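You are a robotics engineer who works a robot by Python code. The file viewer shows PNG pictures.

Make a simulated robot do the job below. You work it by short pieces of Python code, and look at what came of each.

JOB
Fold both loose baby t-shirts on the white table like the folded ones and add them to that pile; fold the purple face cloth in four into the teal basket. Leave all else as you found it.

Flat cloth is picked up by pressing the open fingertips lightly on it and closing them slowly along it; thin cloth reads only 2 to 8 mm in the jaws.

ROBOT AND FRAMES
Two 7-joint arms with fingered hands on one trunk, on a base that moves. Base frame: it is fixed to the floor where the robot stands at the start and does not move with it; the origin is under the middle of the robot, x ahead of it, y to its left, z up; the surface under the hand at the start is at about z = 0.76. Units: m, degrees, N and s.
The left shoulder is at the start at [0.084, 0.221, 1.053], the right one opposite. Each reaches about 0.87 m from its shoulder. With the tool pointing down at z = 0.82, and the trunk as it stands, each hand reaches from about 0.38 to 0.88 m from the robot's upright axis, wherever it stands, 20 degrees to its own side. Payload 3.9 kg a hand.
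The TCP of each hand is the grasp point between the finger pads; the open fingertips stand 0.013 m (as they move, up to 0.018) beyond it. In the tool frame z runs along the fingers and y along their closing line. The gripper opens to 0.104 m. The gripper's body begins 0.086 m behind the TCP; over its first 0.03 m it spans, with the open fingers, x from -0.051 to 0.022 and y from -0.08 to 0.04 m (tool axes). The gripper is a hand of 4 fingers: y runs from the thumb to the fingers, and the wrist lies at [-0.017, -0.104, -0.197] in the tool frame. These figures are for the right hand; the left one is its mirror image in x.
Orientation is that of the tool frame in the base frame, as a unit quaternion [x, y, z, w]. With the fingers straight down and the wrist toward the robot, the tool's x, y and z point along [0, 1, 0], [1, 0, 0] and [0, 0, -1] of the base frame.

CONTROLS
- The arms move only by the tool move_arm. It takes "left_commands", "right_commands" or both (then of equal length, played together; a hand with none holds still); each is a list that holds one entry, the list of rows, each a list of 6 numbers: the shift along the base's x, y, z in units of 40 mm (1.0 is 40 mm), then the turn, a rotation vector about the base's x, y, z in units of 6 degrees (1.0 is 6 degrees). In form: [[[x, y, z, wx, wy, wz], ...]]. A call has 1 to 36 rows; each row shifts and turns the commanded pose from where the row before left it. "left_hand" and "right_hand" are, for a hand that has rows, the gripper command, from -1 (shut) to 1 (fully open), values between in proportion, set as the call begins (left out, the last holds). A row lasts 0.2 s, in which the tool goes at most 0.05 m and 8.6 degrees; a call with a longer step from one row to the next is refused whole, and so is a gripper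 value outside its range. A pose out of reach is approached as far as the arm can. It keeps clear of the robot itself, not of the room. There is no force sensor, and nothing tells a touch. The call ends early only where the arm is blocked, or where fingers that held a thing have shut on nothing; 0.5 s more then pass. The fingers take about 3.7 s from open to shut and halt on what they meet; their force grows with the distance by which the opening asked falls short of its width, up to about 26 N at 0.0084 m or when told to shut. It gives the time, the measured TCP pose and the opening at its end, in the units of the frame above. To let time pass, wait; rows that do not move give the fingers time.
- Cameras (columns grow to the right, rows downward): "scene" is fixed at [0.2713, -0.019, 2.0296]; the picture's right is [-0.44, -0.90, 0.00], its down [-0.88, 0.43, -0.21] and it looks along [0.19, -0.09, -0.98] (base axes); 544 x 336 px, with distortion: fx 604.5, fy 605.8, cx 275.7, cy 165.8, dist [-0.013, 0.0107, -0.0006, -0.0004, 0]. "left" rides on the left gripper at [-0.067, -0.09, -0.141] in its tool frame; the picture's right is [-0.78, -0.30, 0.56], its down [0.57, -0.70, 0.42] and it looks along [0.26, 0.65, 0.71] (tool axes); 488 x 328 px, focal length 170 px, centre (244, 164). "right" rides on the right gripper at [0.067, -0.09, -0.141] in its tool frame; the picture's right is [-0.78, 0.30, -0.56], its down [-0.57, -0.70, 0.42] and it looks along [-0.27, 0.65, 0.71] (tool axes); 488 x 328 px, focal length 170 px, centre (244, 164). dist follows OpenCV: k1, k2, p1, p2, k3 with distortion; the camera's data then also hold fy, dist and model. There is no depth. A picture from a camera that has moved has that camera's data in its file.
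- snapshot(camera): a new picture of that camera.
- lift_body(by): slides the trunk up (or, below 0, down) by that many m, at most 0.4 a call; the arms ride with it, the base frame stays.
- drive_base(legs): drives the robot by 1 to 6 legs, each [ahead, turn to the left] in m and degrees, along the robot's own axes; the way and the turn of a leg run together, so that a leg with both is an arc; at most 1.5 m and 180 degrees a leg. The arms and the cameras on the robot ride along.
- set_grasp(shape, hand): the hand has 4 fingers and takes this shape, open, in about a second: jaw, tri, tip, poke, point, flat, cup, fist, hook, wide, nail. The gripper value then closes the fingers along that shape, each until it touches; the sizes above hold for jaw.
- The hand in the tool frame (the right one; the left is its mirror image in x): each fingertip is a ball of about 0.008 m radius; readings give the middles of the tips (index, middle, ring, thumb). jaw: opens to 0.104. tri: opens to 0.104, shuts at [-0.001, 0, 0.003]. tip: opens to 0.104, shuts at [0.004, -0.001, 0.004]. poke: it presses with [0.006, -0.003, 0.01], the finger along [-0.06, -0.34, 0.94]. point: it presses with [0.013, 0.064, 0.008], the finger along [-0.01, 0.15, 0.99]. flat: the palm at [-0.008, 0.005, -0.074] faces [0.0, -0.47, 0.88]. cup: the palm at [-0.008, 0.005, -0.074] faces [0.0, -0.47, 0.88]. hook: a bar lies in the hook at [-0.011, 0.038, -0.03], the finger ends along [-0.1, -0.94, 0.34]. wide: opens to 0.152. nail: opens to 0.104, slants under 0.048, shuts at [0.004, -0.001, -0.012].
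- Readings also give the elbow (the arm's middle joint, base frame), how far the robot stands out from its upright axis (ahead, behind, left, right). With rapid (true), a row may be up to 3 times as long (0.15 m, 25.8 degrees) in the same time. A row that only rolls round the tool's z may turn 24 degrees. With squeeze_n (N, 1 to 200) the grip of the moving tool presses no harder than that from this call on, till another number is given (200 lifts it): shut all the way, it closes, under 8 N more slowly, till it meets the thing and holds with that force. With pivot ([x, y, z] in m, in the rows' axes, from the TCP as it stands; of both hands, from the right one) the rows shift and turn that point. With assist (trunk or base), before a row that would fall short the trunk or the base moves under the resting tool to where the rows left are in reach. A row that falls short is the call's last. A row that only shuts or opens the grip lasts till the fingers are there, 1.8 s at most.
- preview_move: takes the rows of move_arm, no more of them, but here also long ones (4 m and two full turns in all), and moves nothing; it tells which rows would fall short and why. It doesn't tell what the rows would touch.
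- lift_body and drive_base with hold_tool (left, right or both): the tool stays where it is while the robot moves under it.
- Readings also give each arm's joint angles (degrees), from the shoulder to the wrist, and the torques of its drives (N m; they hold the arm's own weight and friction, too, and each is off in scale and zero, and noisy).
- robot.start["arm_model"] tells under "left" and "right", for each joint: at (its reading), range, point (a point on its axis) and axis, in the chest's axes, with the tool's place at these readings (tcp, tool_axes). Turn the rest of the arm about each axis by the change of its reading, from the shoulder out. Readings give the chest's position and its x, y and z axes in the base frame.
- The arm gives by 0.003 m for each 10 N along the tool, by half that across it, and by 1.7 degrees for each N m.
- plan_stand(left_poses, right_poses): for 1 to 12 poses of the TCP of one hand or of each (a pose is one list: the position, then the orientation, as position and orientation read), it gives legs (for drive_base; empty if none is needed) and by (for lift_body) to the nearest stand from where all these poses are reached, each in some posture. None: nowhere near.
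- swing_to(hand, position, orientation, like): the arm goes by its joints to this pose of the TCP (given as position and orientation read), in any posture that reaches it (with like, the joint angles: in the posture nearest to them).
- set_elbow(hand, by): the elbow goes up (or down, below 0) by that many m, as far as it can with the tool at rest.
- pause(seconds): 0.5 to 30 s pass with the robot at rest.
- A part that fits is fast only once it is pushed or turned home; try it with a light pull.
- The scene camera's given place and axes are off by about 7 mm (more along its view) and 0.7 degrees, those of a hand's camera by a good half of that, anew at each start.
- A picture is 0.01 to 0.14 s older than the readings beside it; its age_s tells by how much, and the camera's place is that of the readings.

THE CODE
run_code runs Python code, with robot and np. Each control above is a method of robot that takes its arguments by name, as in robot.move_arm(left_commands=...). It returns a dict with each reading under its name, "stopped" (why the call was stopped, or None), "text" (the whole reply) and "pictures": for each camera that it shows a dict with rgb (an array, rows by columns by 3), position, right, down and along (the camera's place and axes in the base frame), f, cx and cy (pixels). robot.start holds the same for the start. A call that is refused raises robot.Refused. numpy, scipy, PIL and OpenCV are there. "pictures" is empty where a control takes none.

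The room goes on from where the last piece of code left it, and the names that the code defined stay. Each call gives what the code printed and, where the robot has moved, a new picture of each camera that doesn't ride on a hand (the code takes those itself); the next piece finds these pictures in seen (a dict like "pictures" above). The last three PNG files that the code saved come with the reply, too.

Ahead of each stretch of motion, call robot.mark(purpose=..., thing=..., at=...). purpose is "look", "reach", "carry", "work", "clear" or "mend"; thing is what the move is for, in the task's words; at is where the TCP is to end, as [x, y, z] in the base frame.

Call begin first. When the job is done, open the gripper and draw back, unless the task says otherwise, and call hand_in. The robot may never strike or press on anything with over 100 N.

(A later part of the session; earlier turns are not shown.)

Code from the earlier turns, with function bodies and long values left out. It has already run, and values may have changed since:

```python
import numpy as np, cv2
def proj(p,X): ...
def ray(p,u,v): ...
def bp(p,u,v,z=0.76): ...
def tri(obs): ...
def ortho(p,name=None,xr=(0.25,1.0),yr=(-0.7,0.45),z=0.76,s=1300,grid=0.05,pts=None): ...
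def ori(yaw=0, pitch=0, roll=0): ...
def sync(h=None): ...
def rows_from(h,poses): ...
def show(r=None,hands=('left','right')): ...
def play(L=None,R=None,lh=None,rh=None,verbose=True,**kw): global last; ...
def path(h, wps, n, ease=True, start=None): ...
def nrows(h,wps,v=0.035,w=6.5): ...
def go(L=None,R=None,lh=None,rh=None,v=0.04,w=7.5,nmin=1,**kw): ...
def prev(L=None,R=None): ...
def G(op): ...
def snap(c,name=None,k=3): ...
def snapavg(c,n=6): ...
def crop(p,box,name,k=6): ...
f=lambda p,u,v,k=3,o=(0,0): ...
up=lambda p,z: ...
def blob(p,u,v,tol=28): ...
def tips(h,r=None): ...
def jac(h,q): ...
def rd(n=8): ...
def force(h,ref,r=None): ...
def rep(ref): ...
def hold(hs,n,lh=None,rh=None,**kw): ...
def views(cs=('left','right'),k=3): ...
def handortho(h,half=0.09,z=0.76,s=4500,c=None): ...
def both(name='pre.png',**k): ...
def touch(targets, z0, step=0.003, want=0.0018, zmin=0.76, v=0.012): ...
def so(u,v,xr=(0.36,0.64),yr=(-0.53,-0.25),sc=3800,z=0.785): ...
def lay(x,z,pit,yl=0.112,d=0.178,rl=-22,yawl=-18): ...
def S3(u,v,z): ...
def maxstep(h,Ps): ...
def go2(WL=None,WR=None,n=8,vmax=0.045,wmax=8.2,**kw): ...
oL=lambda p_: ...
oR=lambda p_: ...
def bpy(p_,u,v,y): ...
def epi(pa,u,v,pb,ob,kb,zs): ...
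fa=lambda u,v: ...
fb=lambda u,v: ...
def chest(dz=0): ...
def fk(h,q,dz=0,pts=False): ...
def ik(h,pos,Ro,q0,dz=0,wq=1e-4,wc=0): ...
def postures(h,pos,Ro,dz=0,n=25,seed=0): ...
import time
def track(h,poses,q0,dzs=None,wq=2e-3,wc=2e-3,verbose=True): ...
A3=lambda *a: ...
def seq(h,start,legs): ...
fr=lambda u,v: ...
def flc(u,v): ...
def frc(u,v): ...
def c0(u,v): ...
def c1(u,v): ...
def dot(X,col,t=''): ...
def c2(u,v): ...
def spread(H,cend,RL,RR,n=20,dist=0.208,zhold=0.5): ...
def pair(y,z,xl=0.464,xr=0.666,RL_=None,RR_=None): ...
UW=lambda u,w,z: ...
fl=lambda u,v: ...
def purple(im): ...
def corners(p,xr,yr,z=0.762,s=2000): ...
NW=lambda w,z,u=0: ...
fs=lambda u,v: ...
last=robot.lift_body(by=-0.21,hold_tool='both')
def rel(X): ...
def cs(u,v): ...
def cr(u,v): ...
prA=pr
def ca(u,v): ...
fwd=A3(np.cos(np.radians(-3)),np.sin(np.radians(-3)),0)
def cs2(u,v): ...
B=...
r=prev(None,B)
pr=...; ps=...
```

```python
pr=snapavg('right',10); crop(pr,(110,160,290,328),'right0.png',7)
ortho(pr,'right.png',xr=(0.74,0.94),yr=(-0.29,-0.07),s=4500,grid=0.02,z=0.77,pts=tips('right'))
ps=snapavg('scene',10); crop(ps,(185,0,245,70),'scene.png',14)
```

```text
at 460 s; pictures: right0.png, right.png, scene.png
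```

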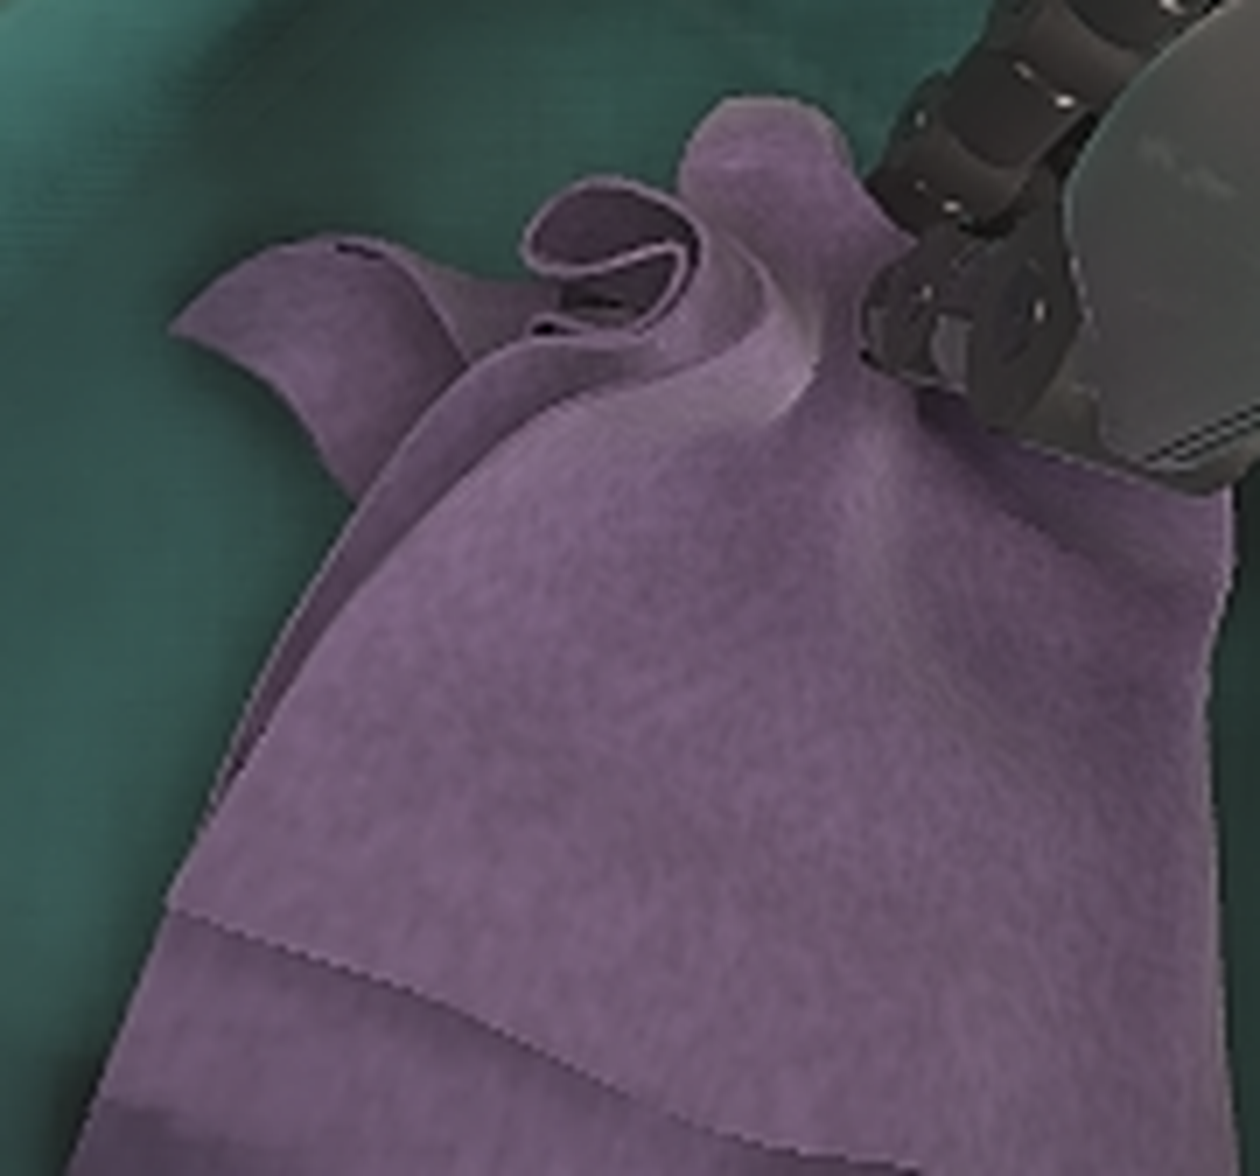

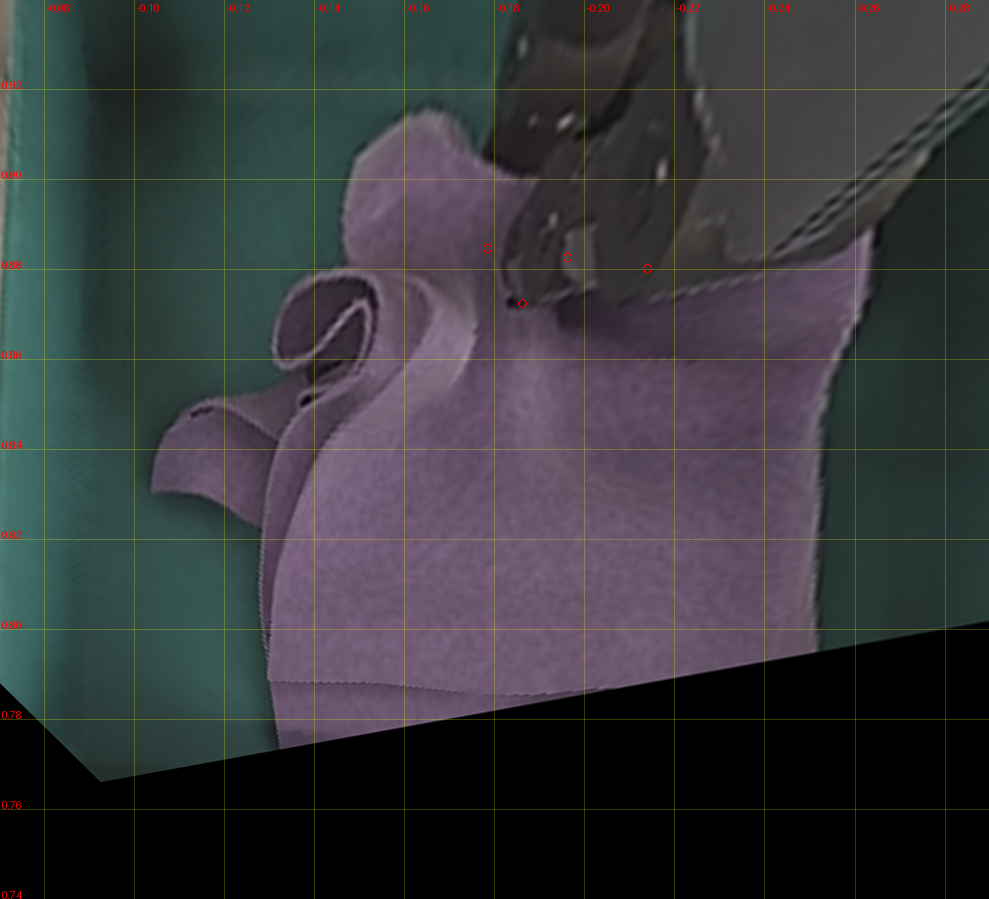

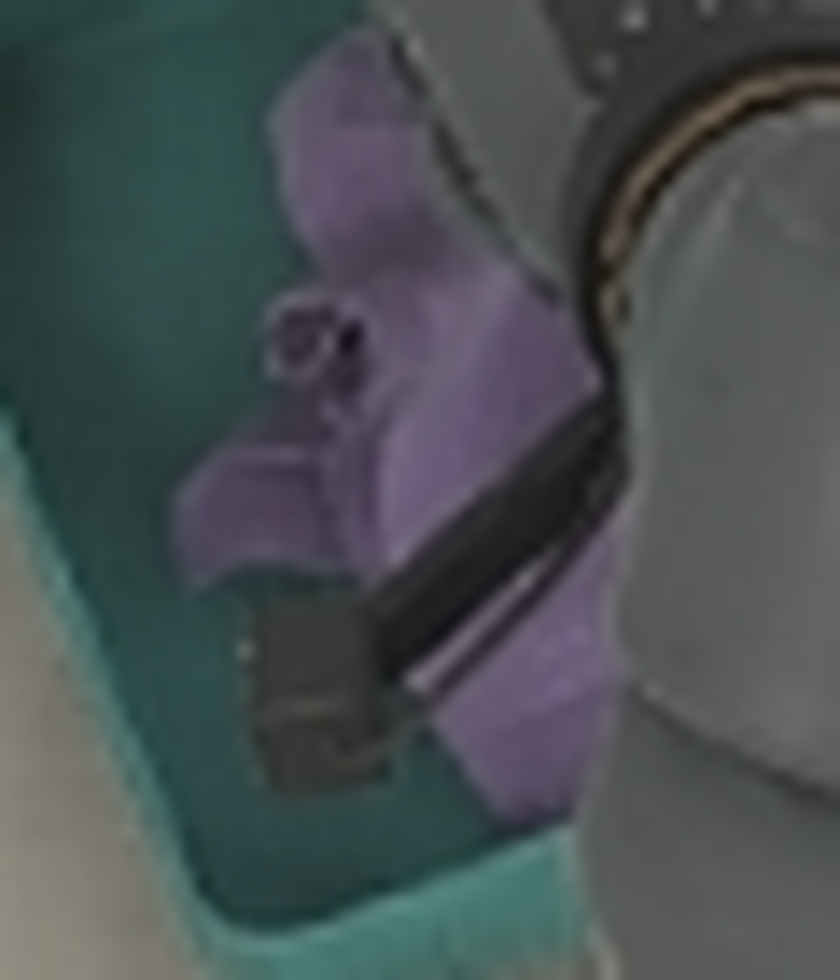

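```python
robot.mark(purpose="mend",thing="purple face cloth",at=[0.74,-0.178,0.945])
B=path('right',[(A3(0.868,-0.183,0.83),ori(-3,9,0)),(A3(0.83,-0.181,0.905),ori(-3,0,0)),(A3(0.78,-0.179,0.95),ori(-3,-4,0)),(A3(0.738,-0.178,0.945),ori(-3,-5,0))],12)
r=prev(None,B)
if 'every row is in reach' in r['text']:
    play(None,B)
    time.sleep(0.6)
    ps=snapavg('scene',4); pr=snapavg('right',6); pl=snapavg('left',6)
    crop(ps,(150,0,320,110),'scene.png',6); crop(pr,(130,130,320,290),'right.png',6); crop(pl,(0,0,488,328),'left.png',2)
```

```text
every row is in reach
right fingertips at the last pose, as now bent (base frame): [[0.739, -0.171, 0.941], [0.737, -0.189, 0.941], [0.736, -0.207, 0.945], [0.727, -0.179, 0.944]]
t 462.9 stopped None
  right [ 0.7374 -0.179   0.9454] err mm [-0.6 -1.   0.4] deg [-0.1  0.2 -0.2] open 0.0 q [87.6, 48.8, -66.0, 82.6, 71.2, -78.5, 51.2] tq [20.21, 4.98, 13.4, -0.88, -1.6, 0.49, -0.02] elb [0.362, -0.377, 1.0699]
at 464 s; pictures: scene, scene.png, right.png, left.png
```

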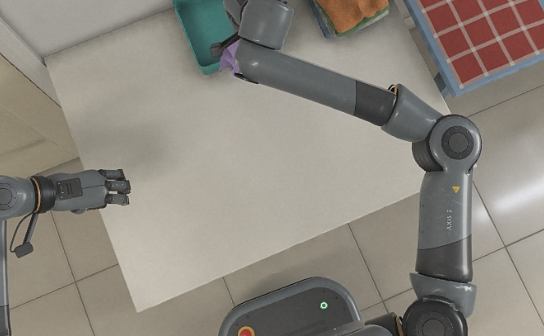

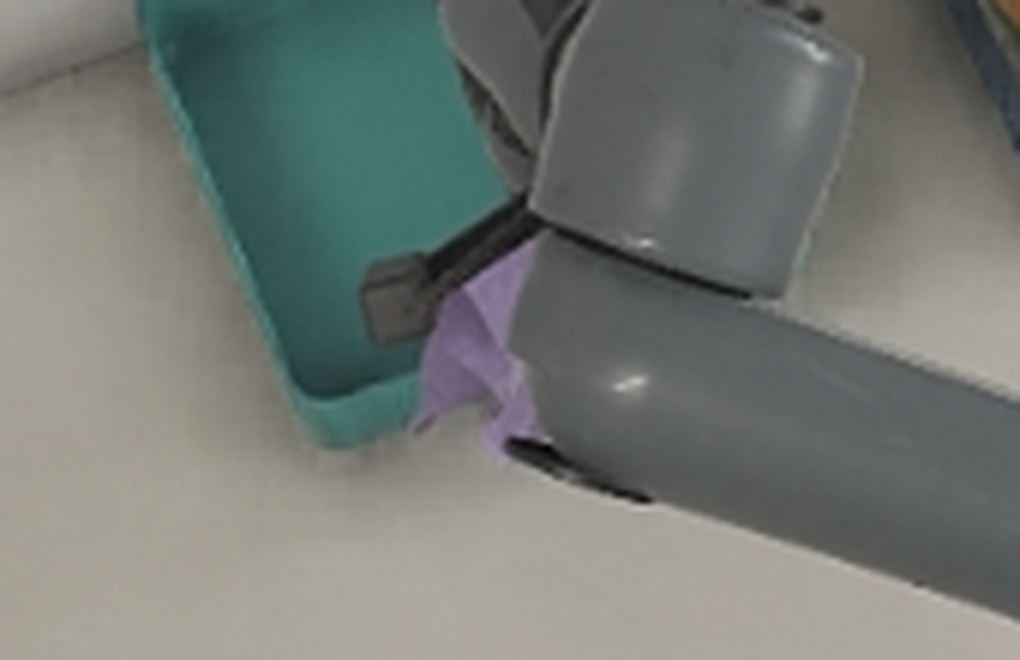

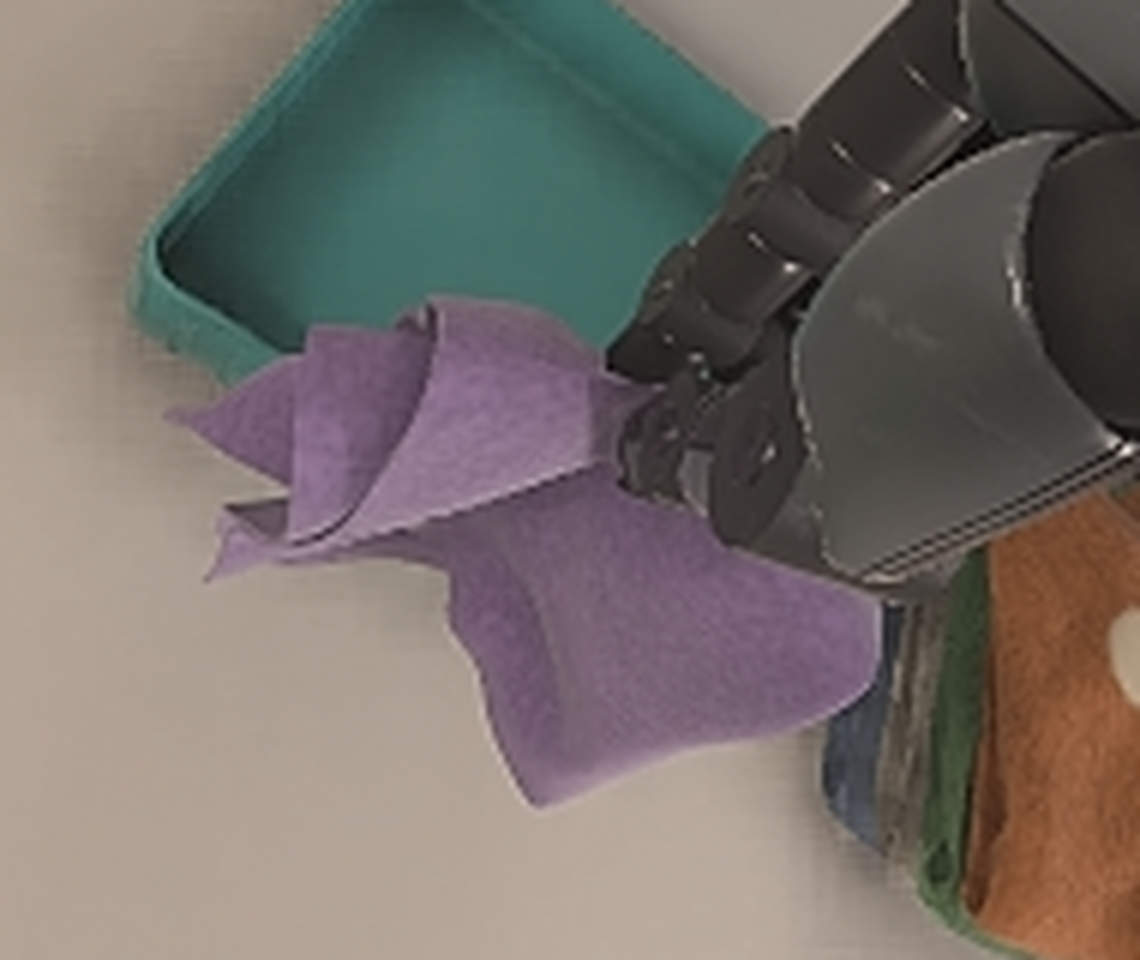

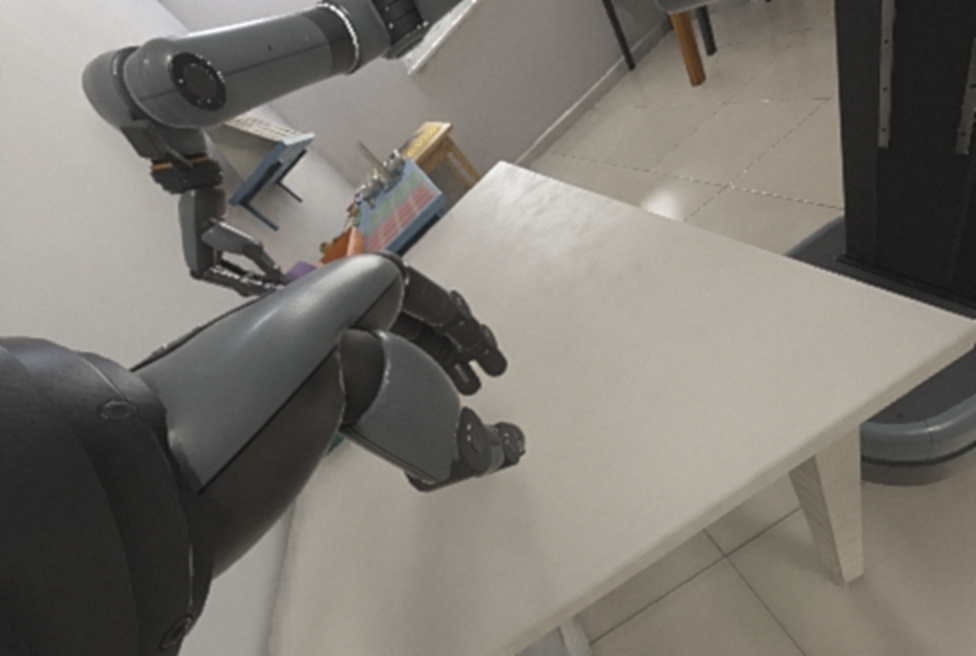

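```python
robot.mark(purpose="mend",thing="purple face cloth",at=[0.675,-0.178,0.779])
B=path('right',[(A3(0.62,-0.11,0.925),ori(-4,-4,-6)),(A3(0.535,-0.055,0.888),ori(-5,-4,-10))],8)
B+=path('right',[(A3(0.565,-0.075,0.862),ori(-5,-5,-10)),(A3(0.612,-0.112,0.822),ori(-4,-5,-6)),(A3(0.652,-0.150,0.790),ori(-3,-3,-2)),(A3(0.675,-0.178,0.779),ori(-3,0,0))],14,start=B[-1])
r=prev(None,B); print(maxstep('right',B))
if 'every row is in reach' in r['text']:
    play(None,B)
    ps=snapavg('scene',4); pr=snapavg('right',6); pl=snapavg('left',6)
    crop(ps,(190,50,330,170),'scene.png',7); crop(pr,(80,140,320,328),'right.png',5); crop(pl,(150,70,290,190),'left.png',7)
```

```text
every row is in reach
right fingertips at the last pose, as now bent (base frame): [[0.677, -0.171, 0.775], [0.675, -0.189, 0.775], [0.673, -0.207, 0.779], [0.664, -0.179, 0.777]]
(np.float64(0.03762758474066136), np.float64(1.6170909702776102))
t 469.2 stopped None
  right [ 0.6745 -0.1786  0.7795] err mm [-0.5 -0.6  0.5] deg [-0.2  0.1 -0.2] open 0.0 q [71.6, 58.6, -77.1, 106.9, 49.0, -64.2, 72.6] tq [17.36, 5.42, 13.51, 0.31, -1.65, 0.26, 0.02] elb [0.3211, -0.435, 1.0079]
at 469 s; pictures: scene, scene.png, right.png, left.png
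```

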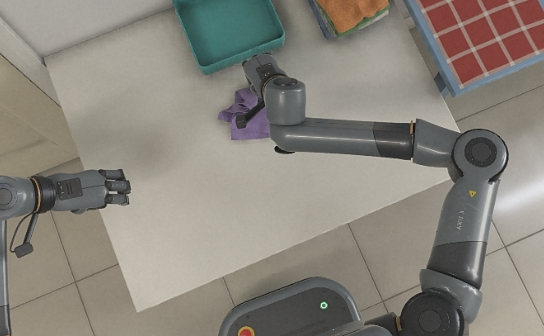

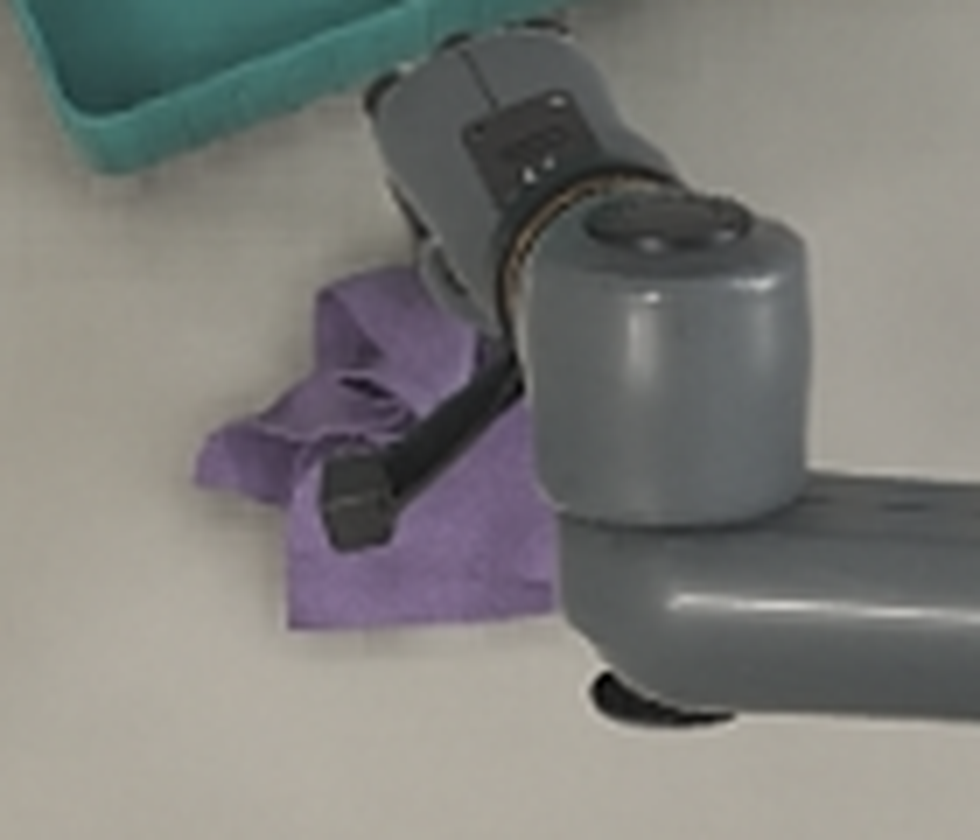

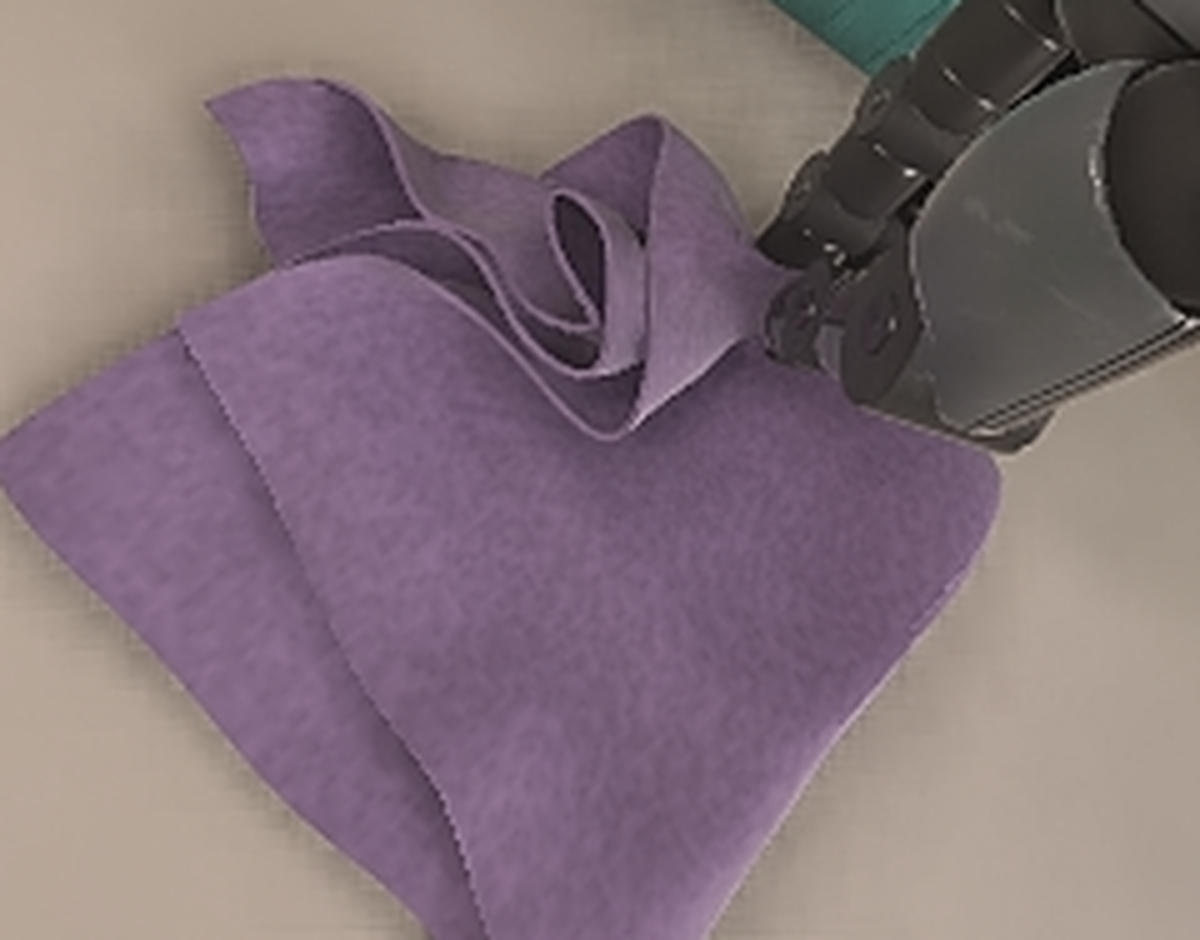

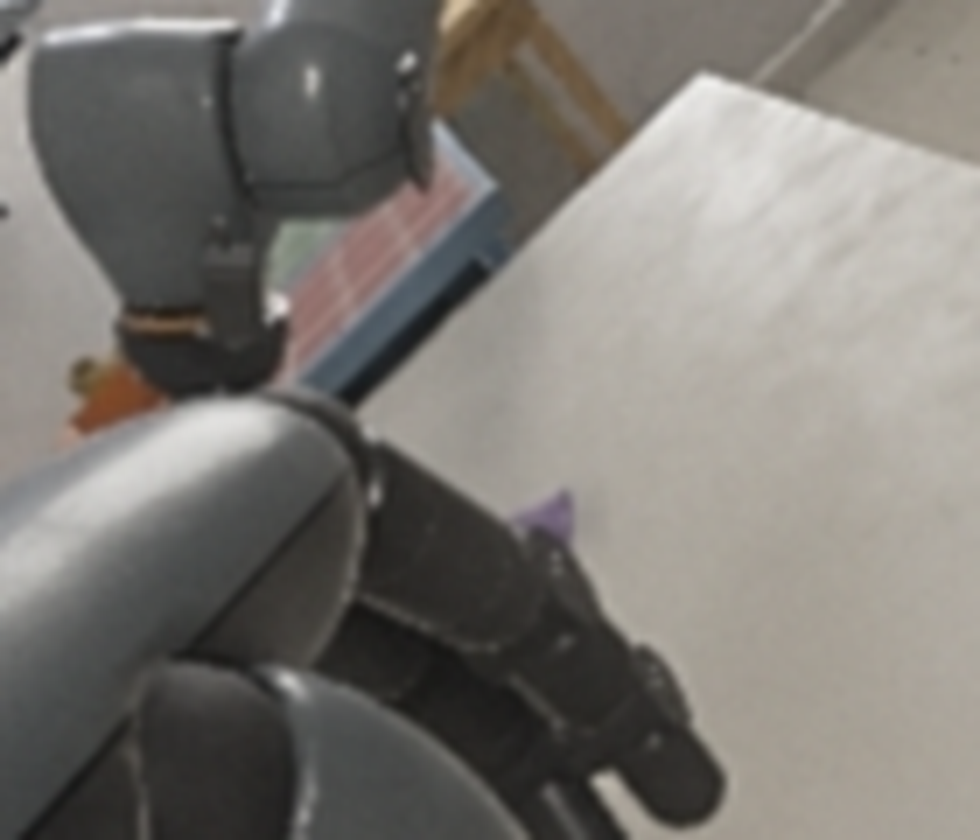

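```python
ps=snapavg('scene',10); pr=snapavg('right',8)
crop(ps,(210,80,280,150),'scene.png',14)
def cs3(u,v):
    p_,a,b=f(ps,u,v,7,(190,50)); q=dict(p_); q['position']=np.array(p_['position'])-[0.011,0.004,0]; return (q,a,b)
def cr3(u,v):
    p_,a,b=f(pr,u,v,5,(80,140)); return (p_,a+0.8,b+2.8)
for nm,obs in (('outer apex',[cr3(655,118),cs3(320,292)]),('inner apex',[cr3(558,190),cs3(318,373)]),('T',[cr3(205,103),cs3(196,485)]),('C1',[cr3(-8,455),cs3(290,628)]),('inner valley',[cr3(590,372),cs3(412,425)]),('ridge T',[cr3(320,80),cs3(215,432)])):
    X,e=tri(obs); print(nm,np.round(X,3),e)
ortho(pr,'right.png',xr=(0.52,0.74),yr=(-0.28,-0.04),s=4200,grid=0.02,z=0.765,pts=tips('right'))
ortho(ps,'left.png',xr=(0.53,0.75),yr=(-0.276,-0.036),s=4200,grid=0.02,z=0.765)
```

```text
outer apex [ 0.684 -0.132  0.783] [array([-0., -0.]), array([ 0.1, -0. ])]
inner apex [ 0.66  -0.122  0.783] [array([-1. , -0.9]), array([ 0.6, -0.1])]
T [ 0.645 -0.072  0.779] [array([ 0.1, -0.1]), array([0., 0.])]
C1 [ 0.597 -0.079  0.762] [array([0.1, 0.8]), array([-0.2, -0.1])]
inner valley [ 0.629 -0.138  0.798] [array([-0.2,  0.8]), array([-0.1, -0.2])]
ridge T [ 0.655 -0.083  0.786] [array([ 1.5, -0.4]), array([-0.1,  0.5])]
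at 469 s; pictures: scene.png, right.png, left.png
```

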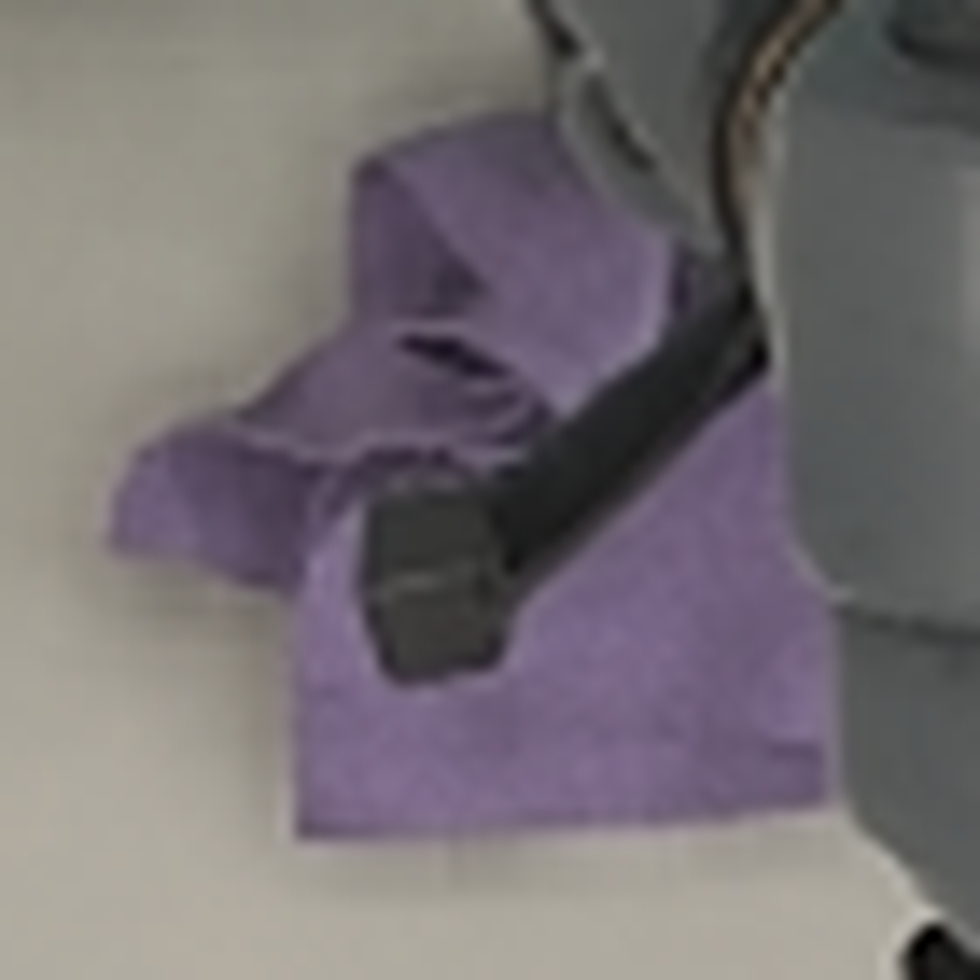

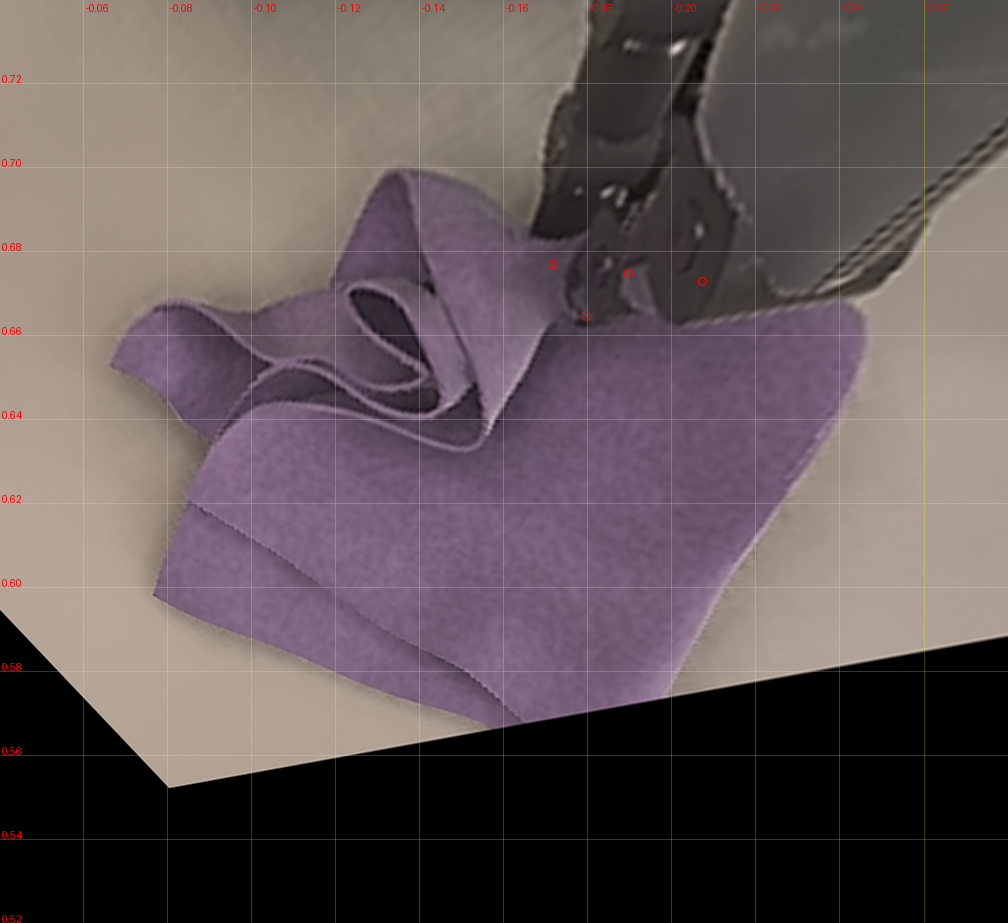

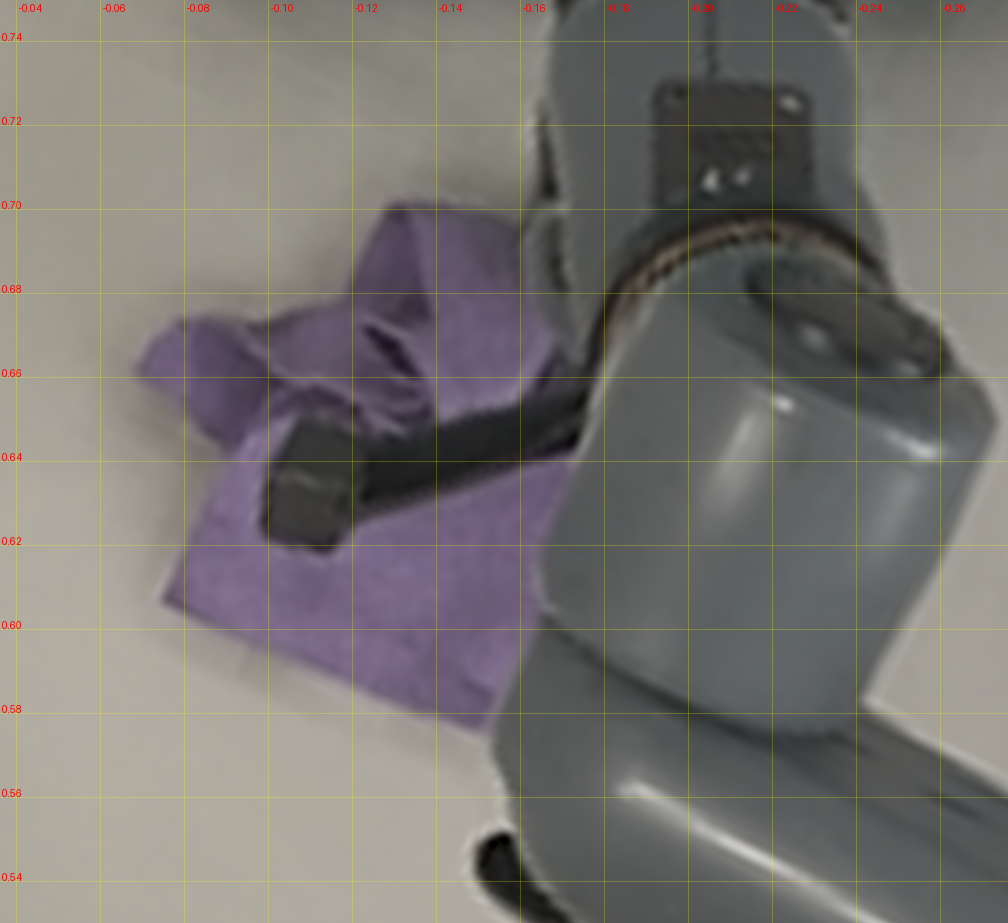

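```python
robot.mark(purpose="mend",thing="purple face cloth",at=[0.683,-0.184,0.777])
B=path('right',[(A3(0.683,-0.184,0.777),ori(-48,-6,0))],9)
r=prev(None,B)
if 'every row is in reach' in r['text']:
    play(None,B)
    ps=snapavg('scene',8); pr=snapavg('right',6)
    crop(ps,(210,70,300,160),'scene.png',11); crop(pr,(80,120,340,328),'right.png',5)
```

```text
every row is in reach
right fingertips at the last pose, as now bent (base frame): [[0.689, -0.18, 0.773], [0.674, -0.192, 0.773], [0.661, -0.203, 0.777], [0.675, -0.177, 0.777]]
t 471.4 stopped None
  right [ 0.6825 -0.1836  0.7766] err mm [-0.5  0.4 -0.4] deg [-0.2  0.5  0.2] open 0.0 q [74.3, 44.3, -74.5, 92.8, 54.7, -92.4, 106.6] tq [19.55, 4.73, 12.86, 0.38, -1.74, -0.06, -0.01] elb [0.3631, -0.3771, 0.9959]
at 471 s; pictures: scene, scene.png, right.png
```

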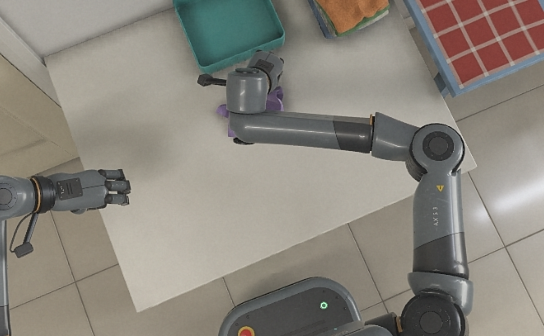

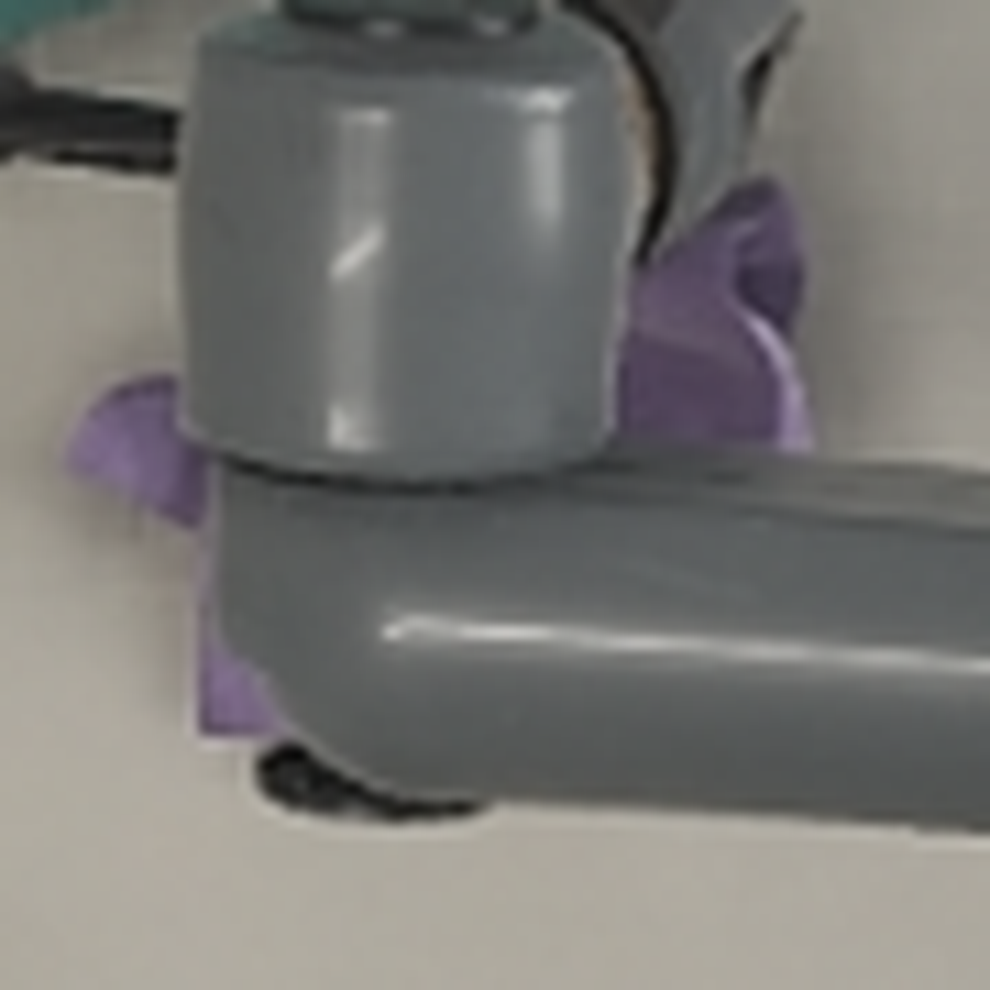

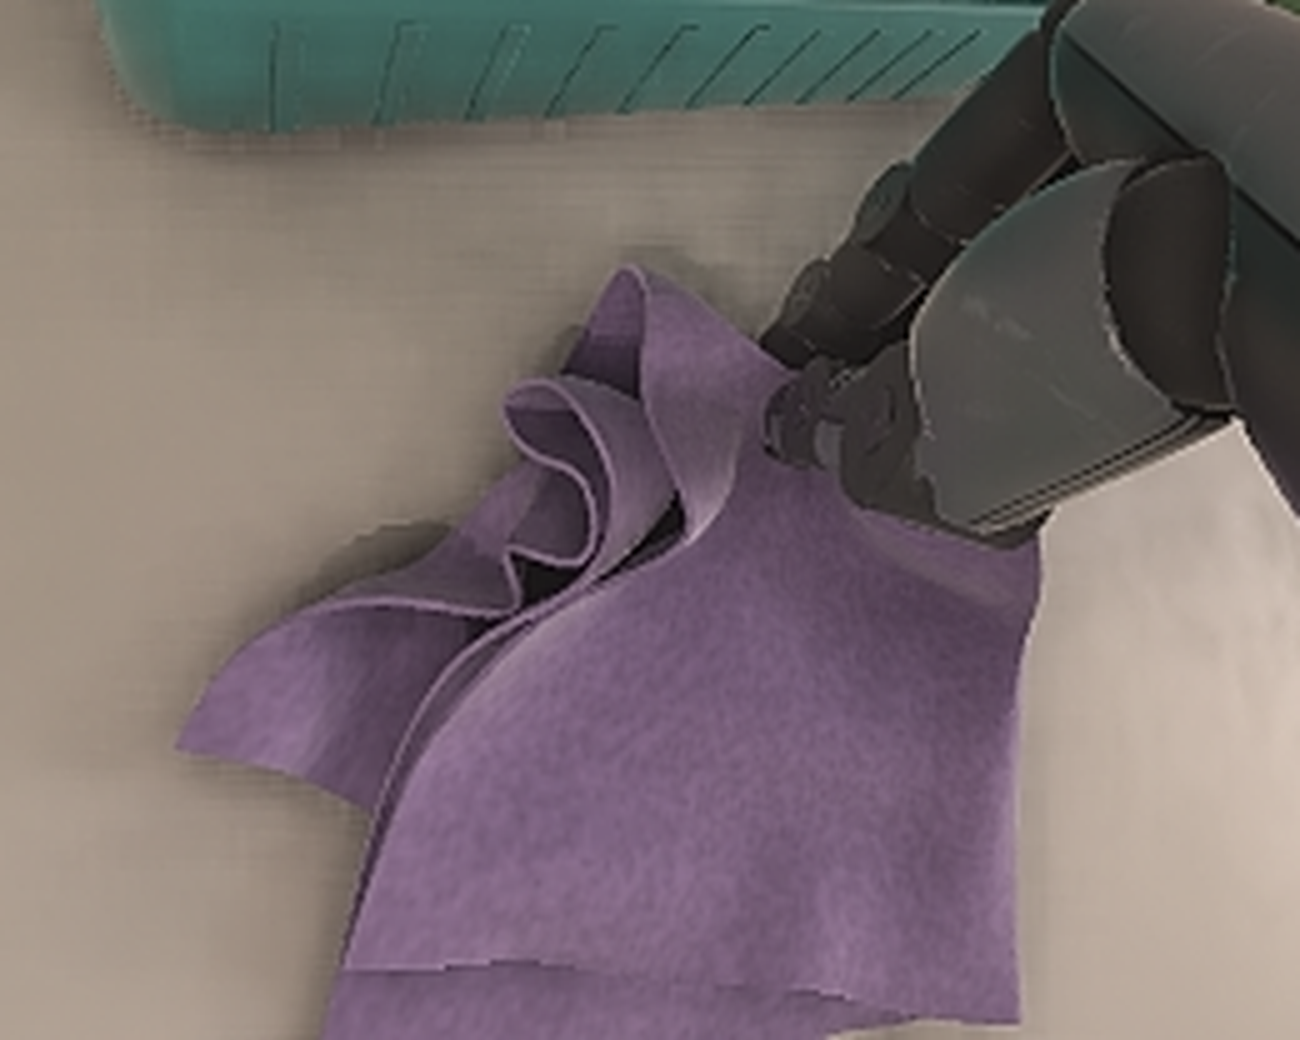

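```python
robot.mark(purpose="mend",thing="purple face cloth",at=[0.655,-0.235,0.83])
hold('r',1,None,G(0.03),verbose=False)
A=path('left',[(A3(0.60,0.09,0.875),ori(-78,8,-6)),(A3(0.665,-0.035,0.845),ori(-56,4,-11))],10)
B=path('right',[(A3(0.68,-0.19,0.815),ori(-42,-3,2)),(A3(0.655,-0.245,0.835),ori(-14,2,11))],10)
r=prev(A,B)
if 'every row is in reach' in r['text']:
    play(A,B,G(0.022),None)
    ps=snapavg('scene',8); pr=snapavg('right',6); pl=snapavg('left',8)
    crop(ps,(200,60,310,160),'scene.png',10); crop(pr,(60,140,320,328),'right.png',5); crop(pl,(200,100,380,260),'left.png',6)
```

```text
every row is in reach
left fingertips at the last pose, as now bent (base frame): [[0.669, -0.058, 0.843], [0.686, -0.047, 0.84], [0.702, -0.036, 0.839], [0.652, -0.017, 0.84]]
right fingertips at the last pose, as now bent (base frame): [[0.679, -0.241, 0.834], [0.674, -0.261, 0.83], [0.669, -0.28, 0.83], [0.63, -0.238, 0.832]]
t 475.1 stopped None
  left [ 0.6658 -0.0345  0.8437] err mm [ 0.8  0.5 -1.3] deg [ 0.3  0.  -0.4] open 0.0209 q [66.6, 49.2, -54.5, 74.8, -80.0, 58.8, 163.3] tq [17.6, 6.35, 8.5, 0.55, 1.28, -0.86, -0.12] elb [0.407, 0.3331, 0.9791]
  right [ 0.6539 -0.2447  0.835 ] err mm [-1.1  0.3  0. ] deg [-0.2  0.3 -0.2] open 0.0306 q [65.6, 74.6, -67.5, 117.0, 53.1, -61.0, 80.8] tq [15.43, 6.5, 13.97, -0.06, -1.9, 0.43, 0.04] elb [0.2569, -0.485, 1.029]
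at 475 s; pictures: scene, scene.png, right.png, left.png
```

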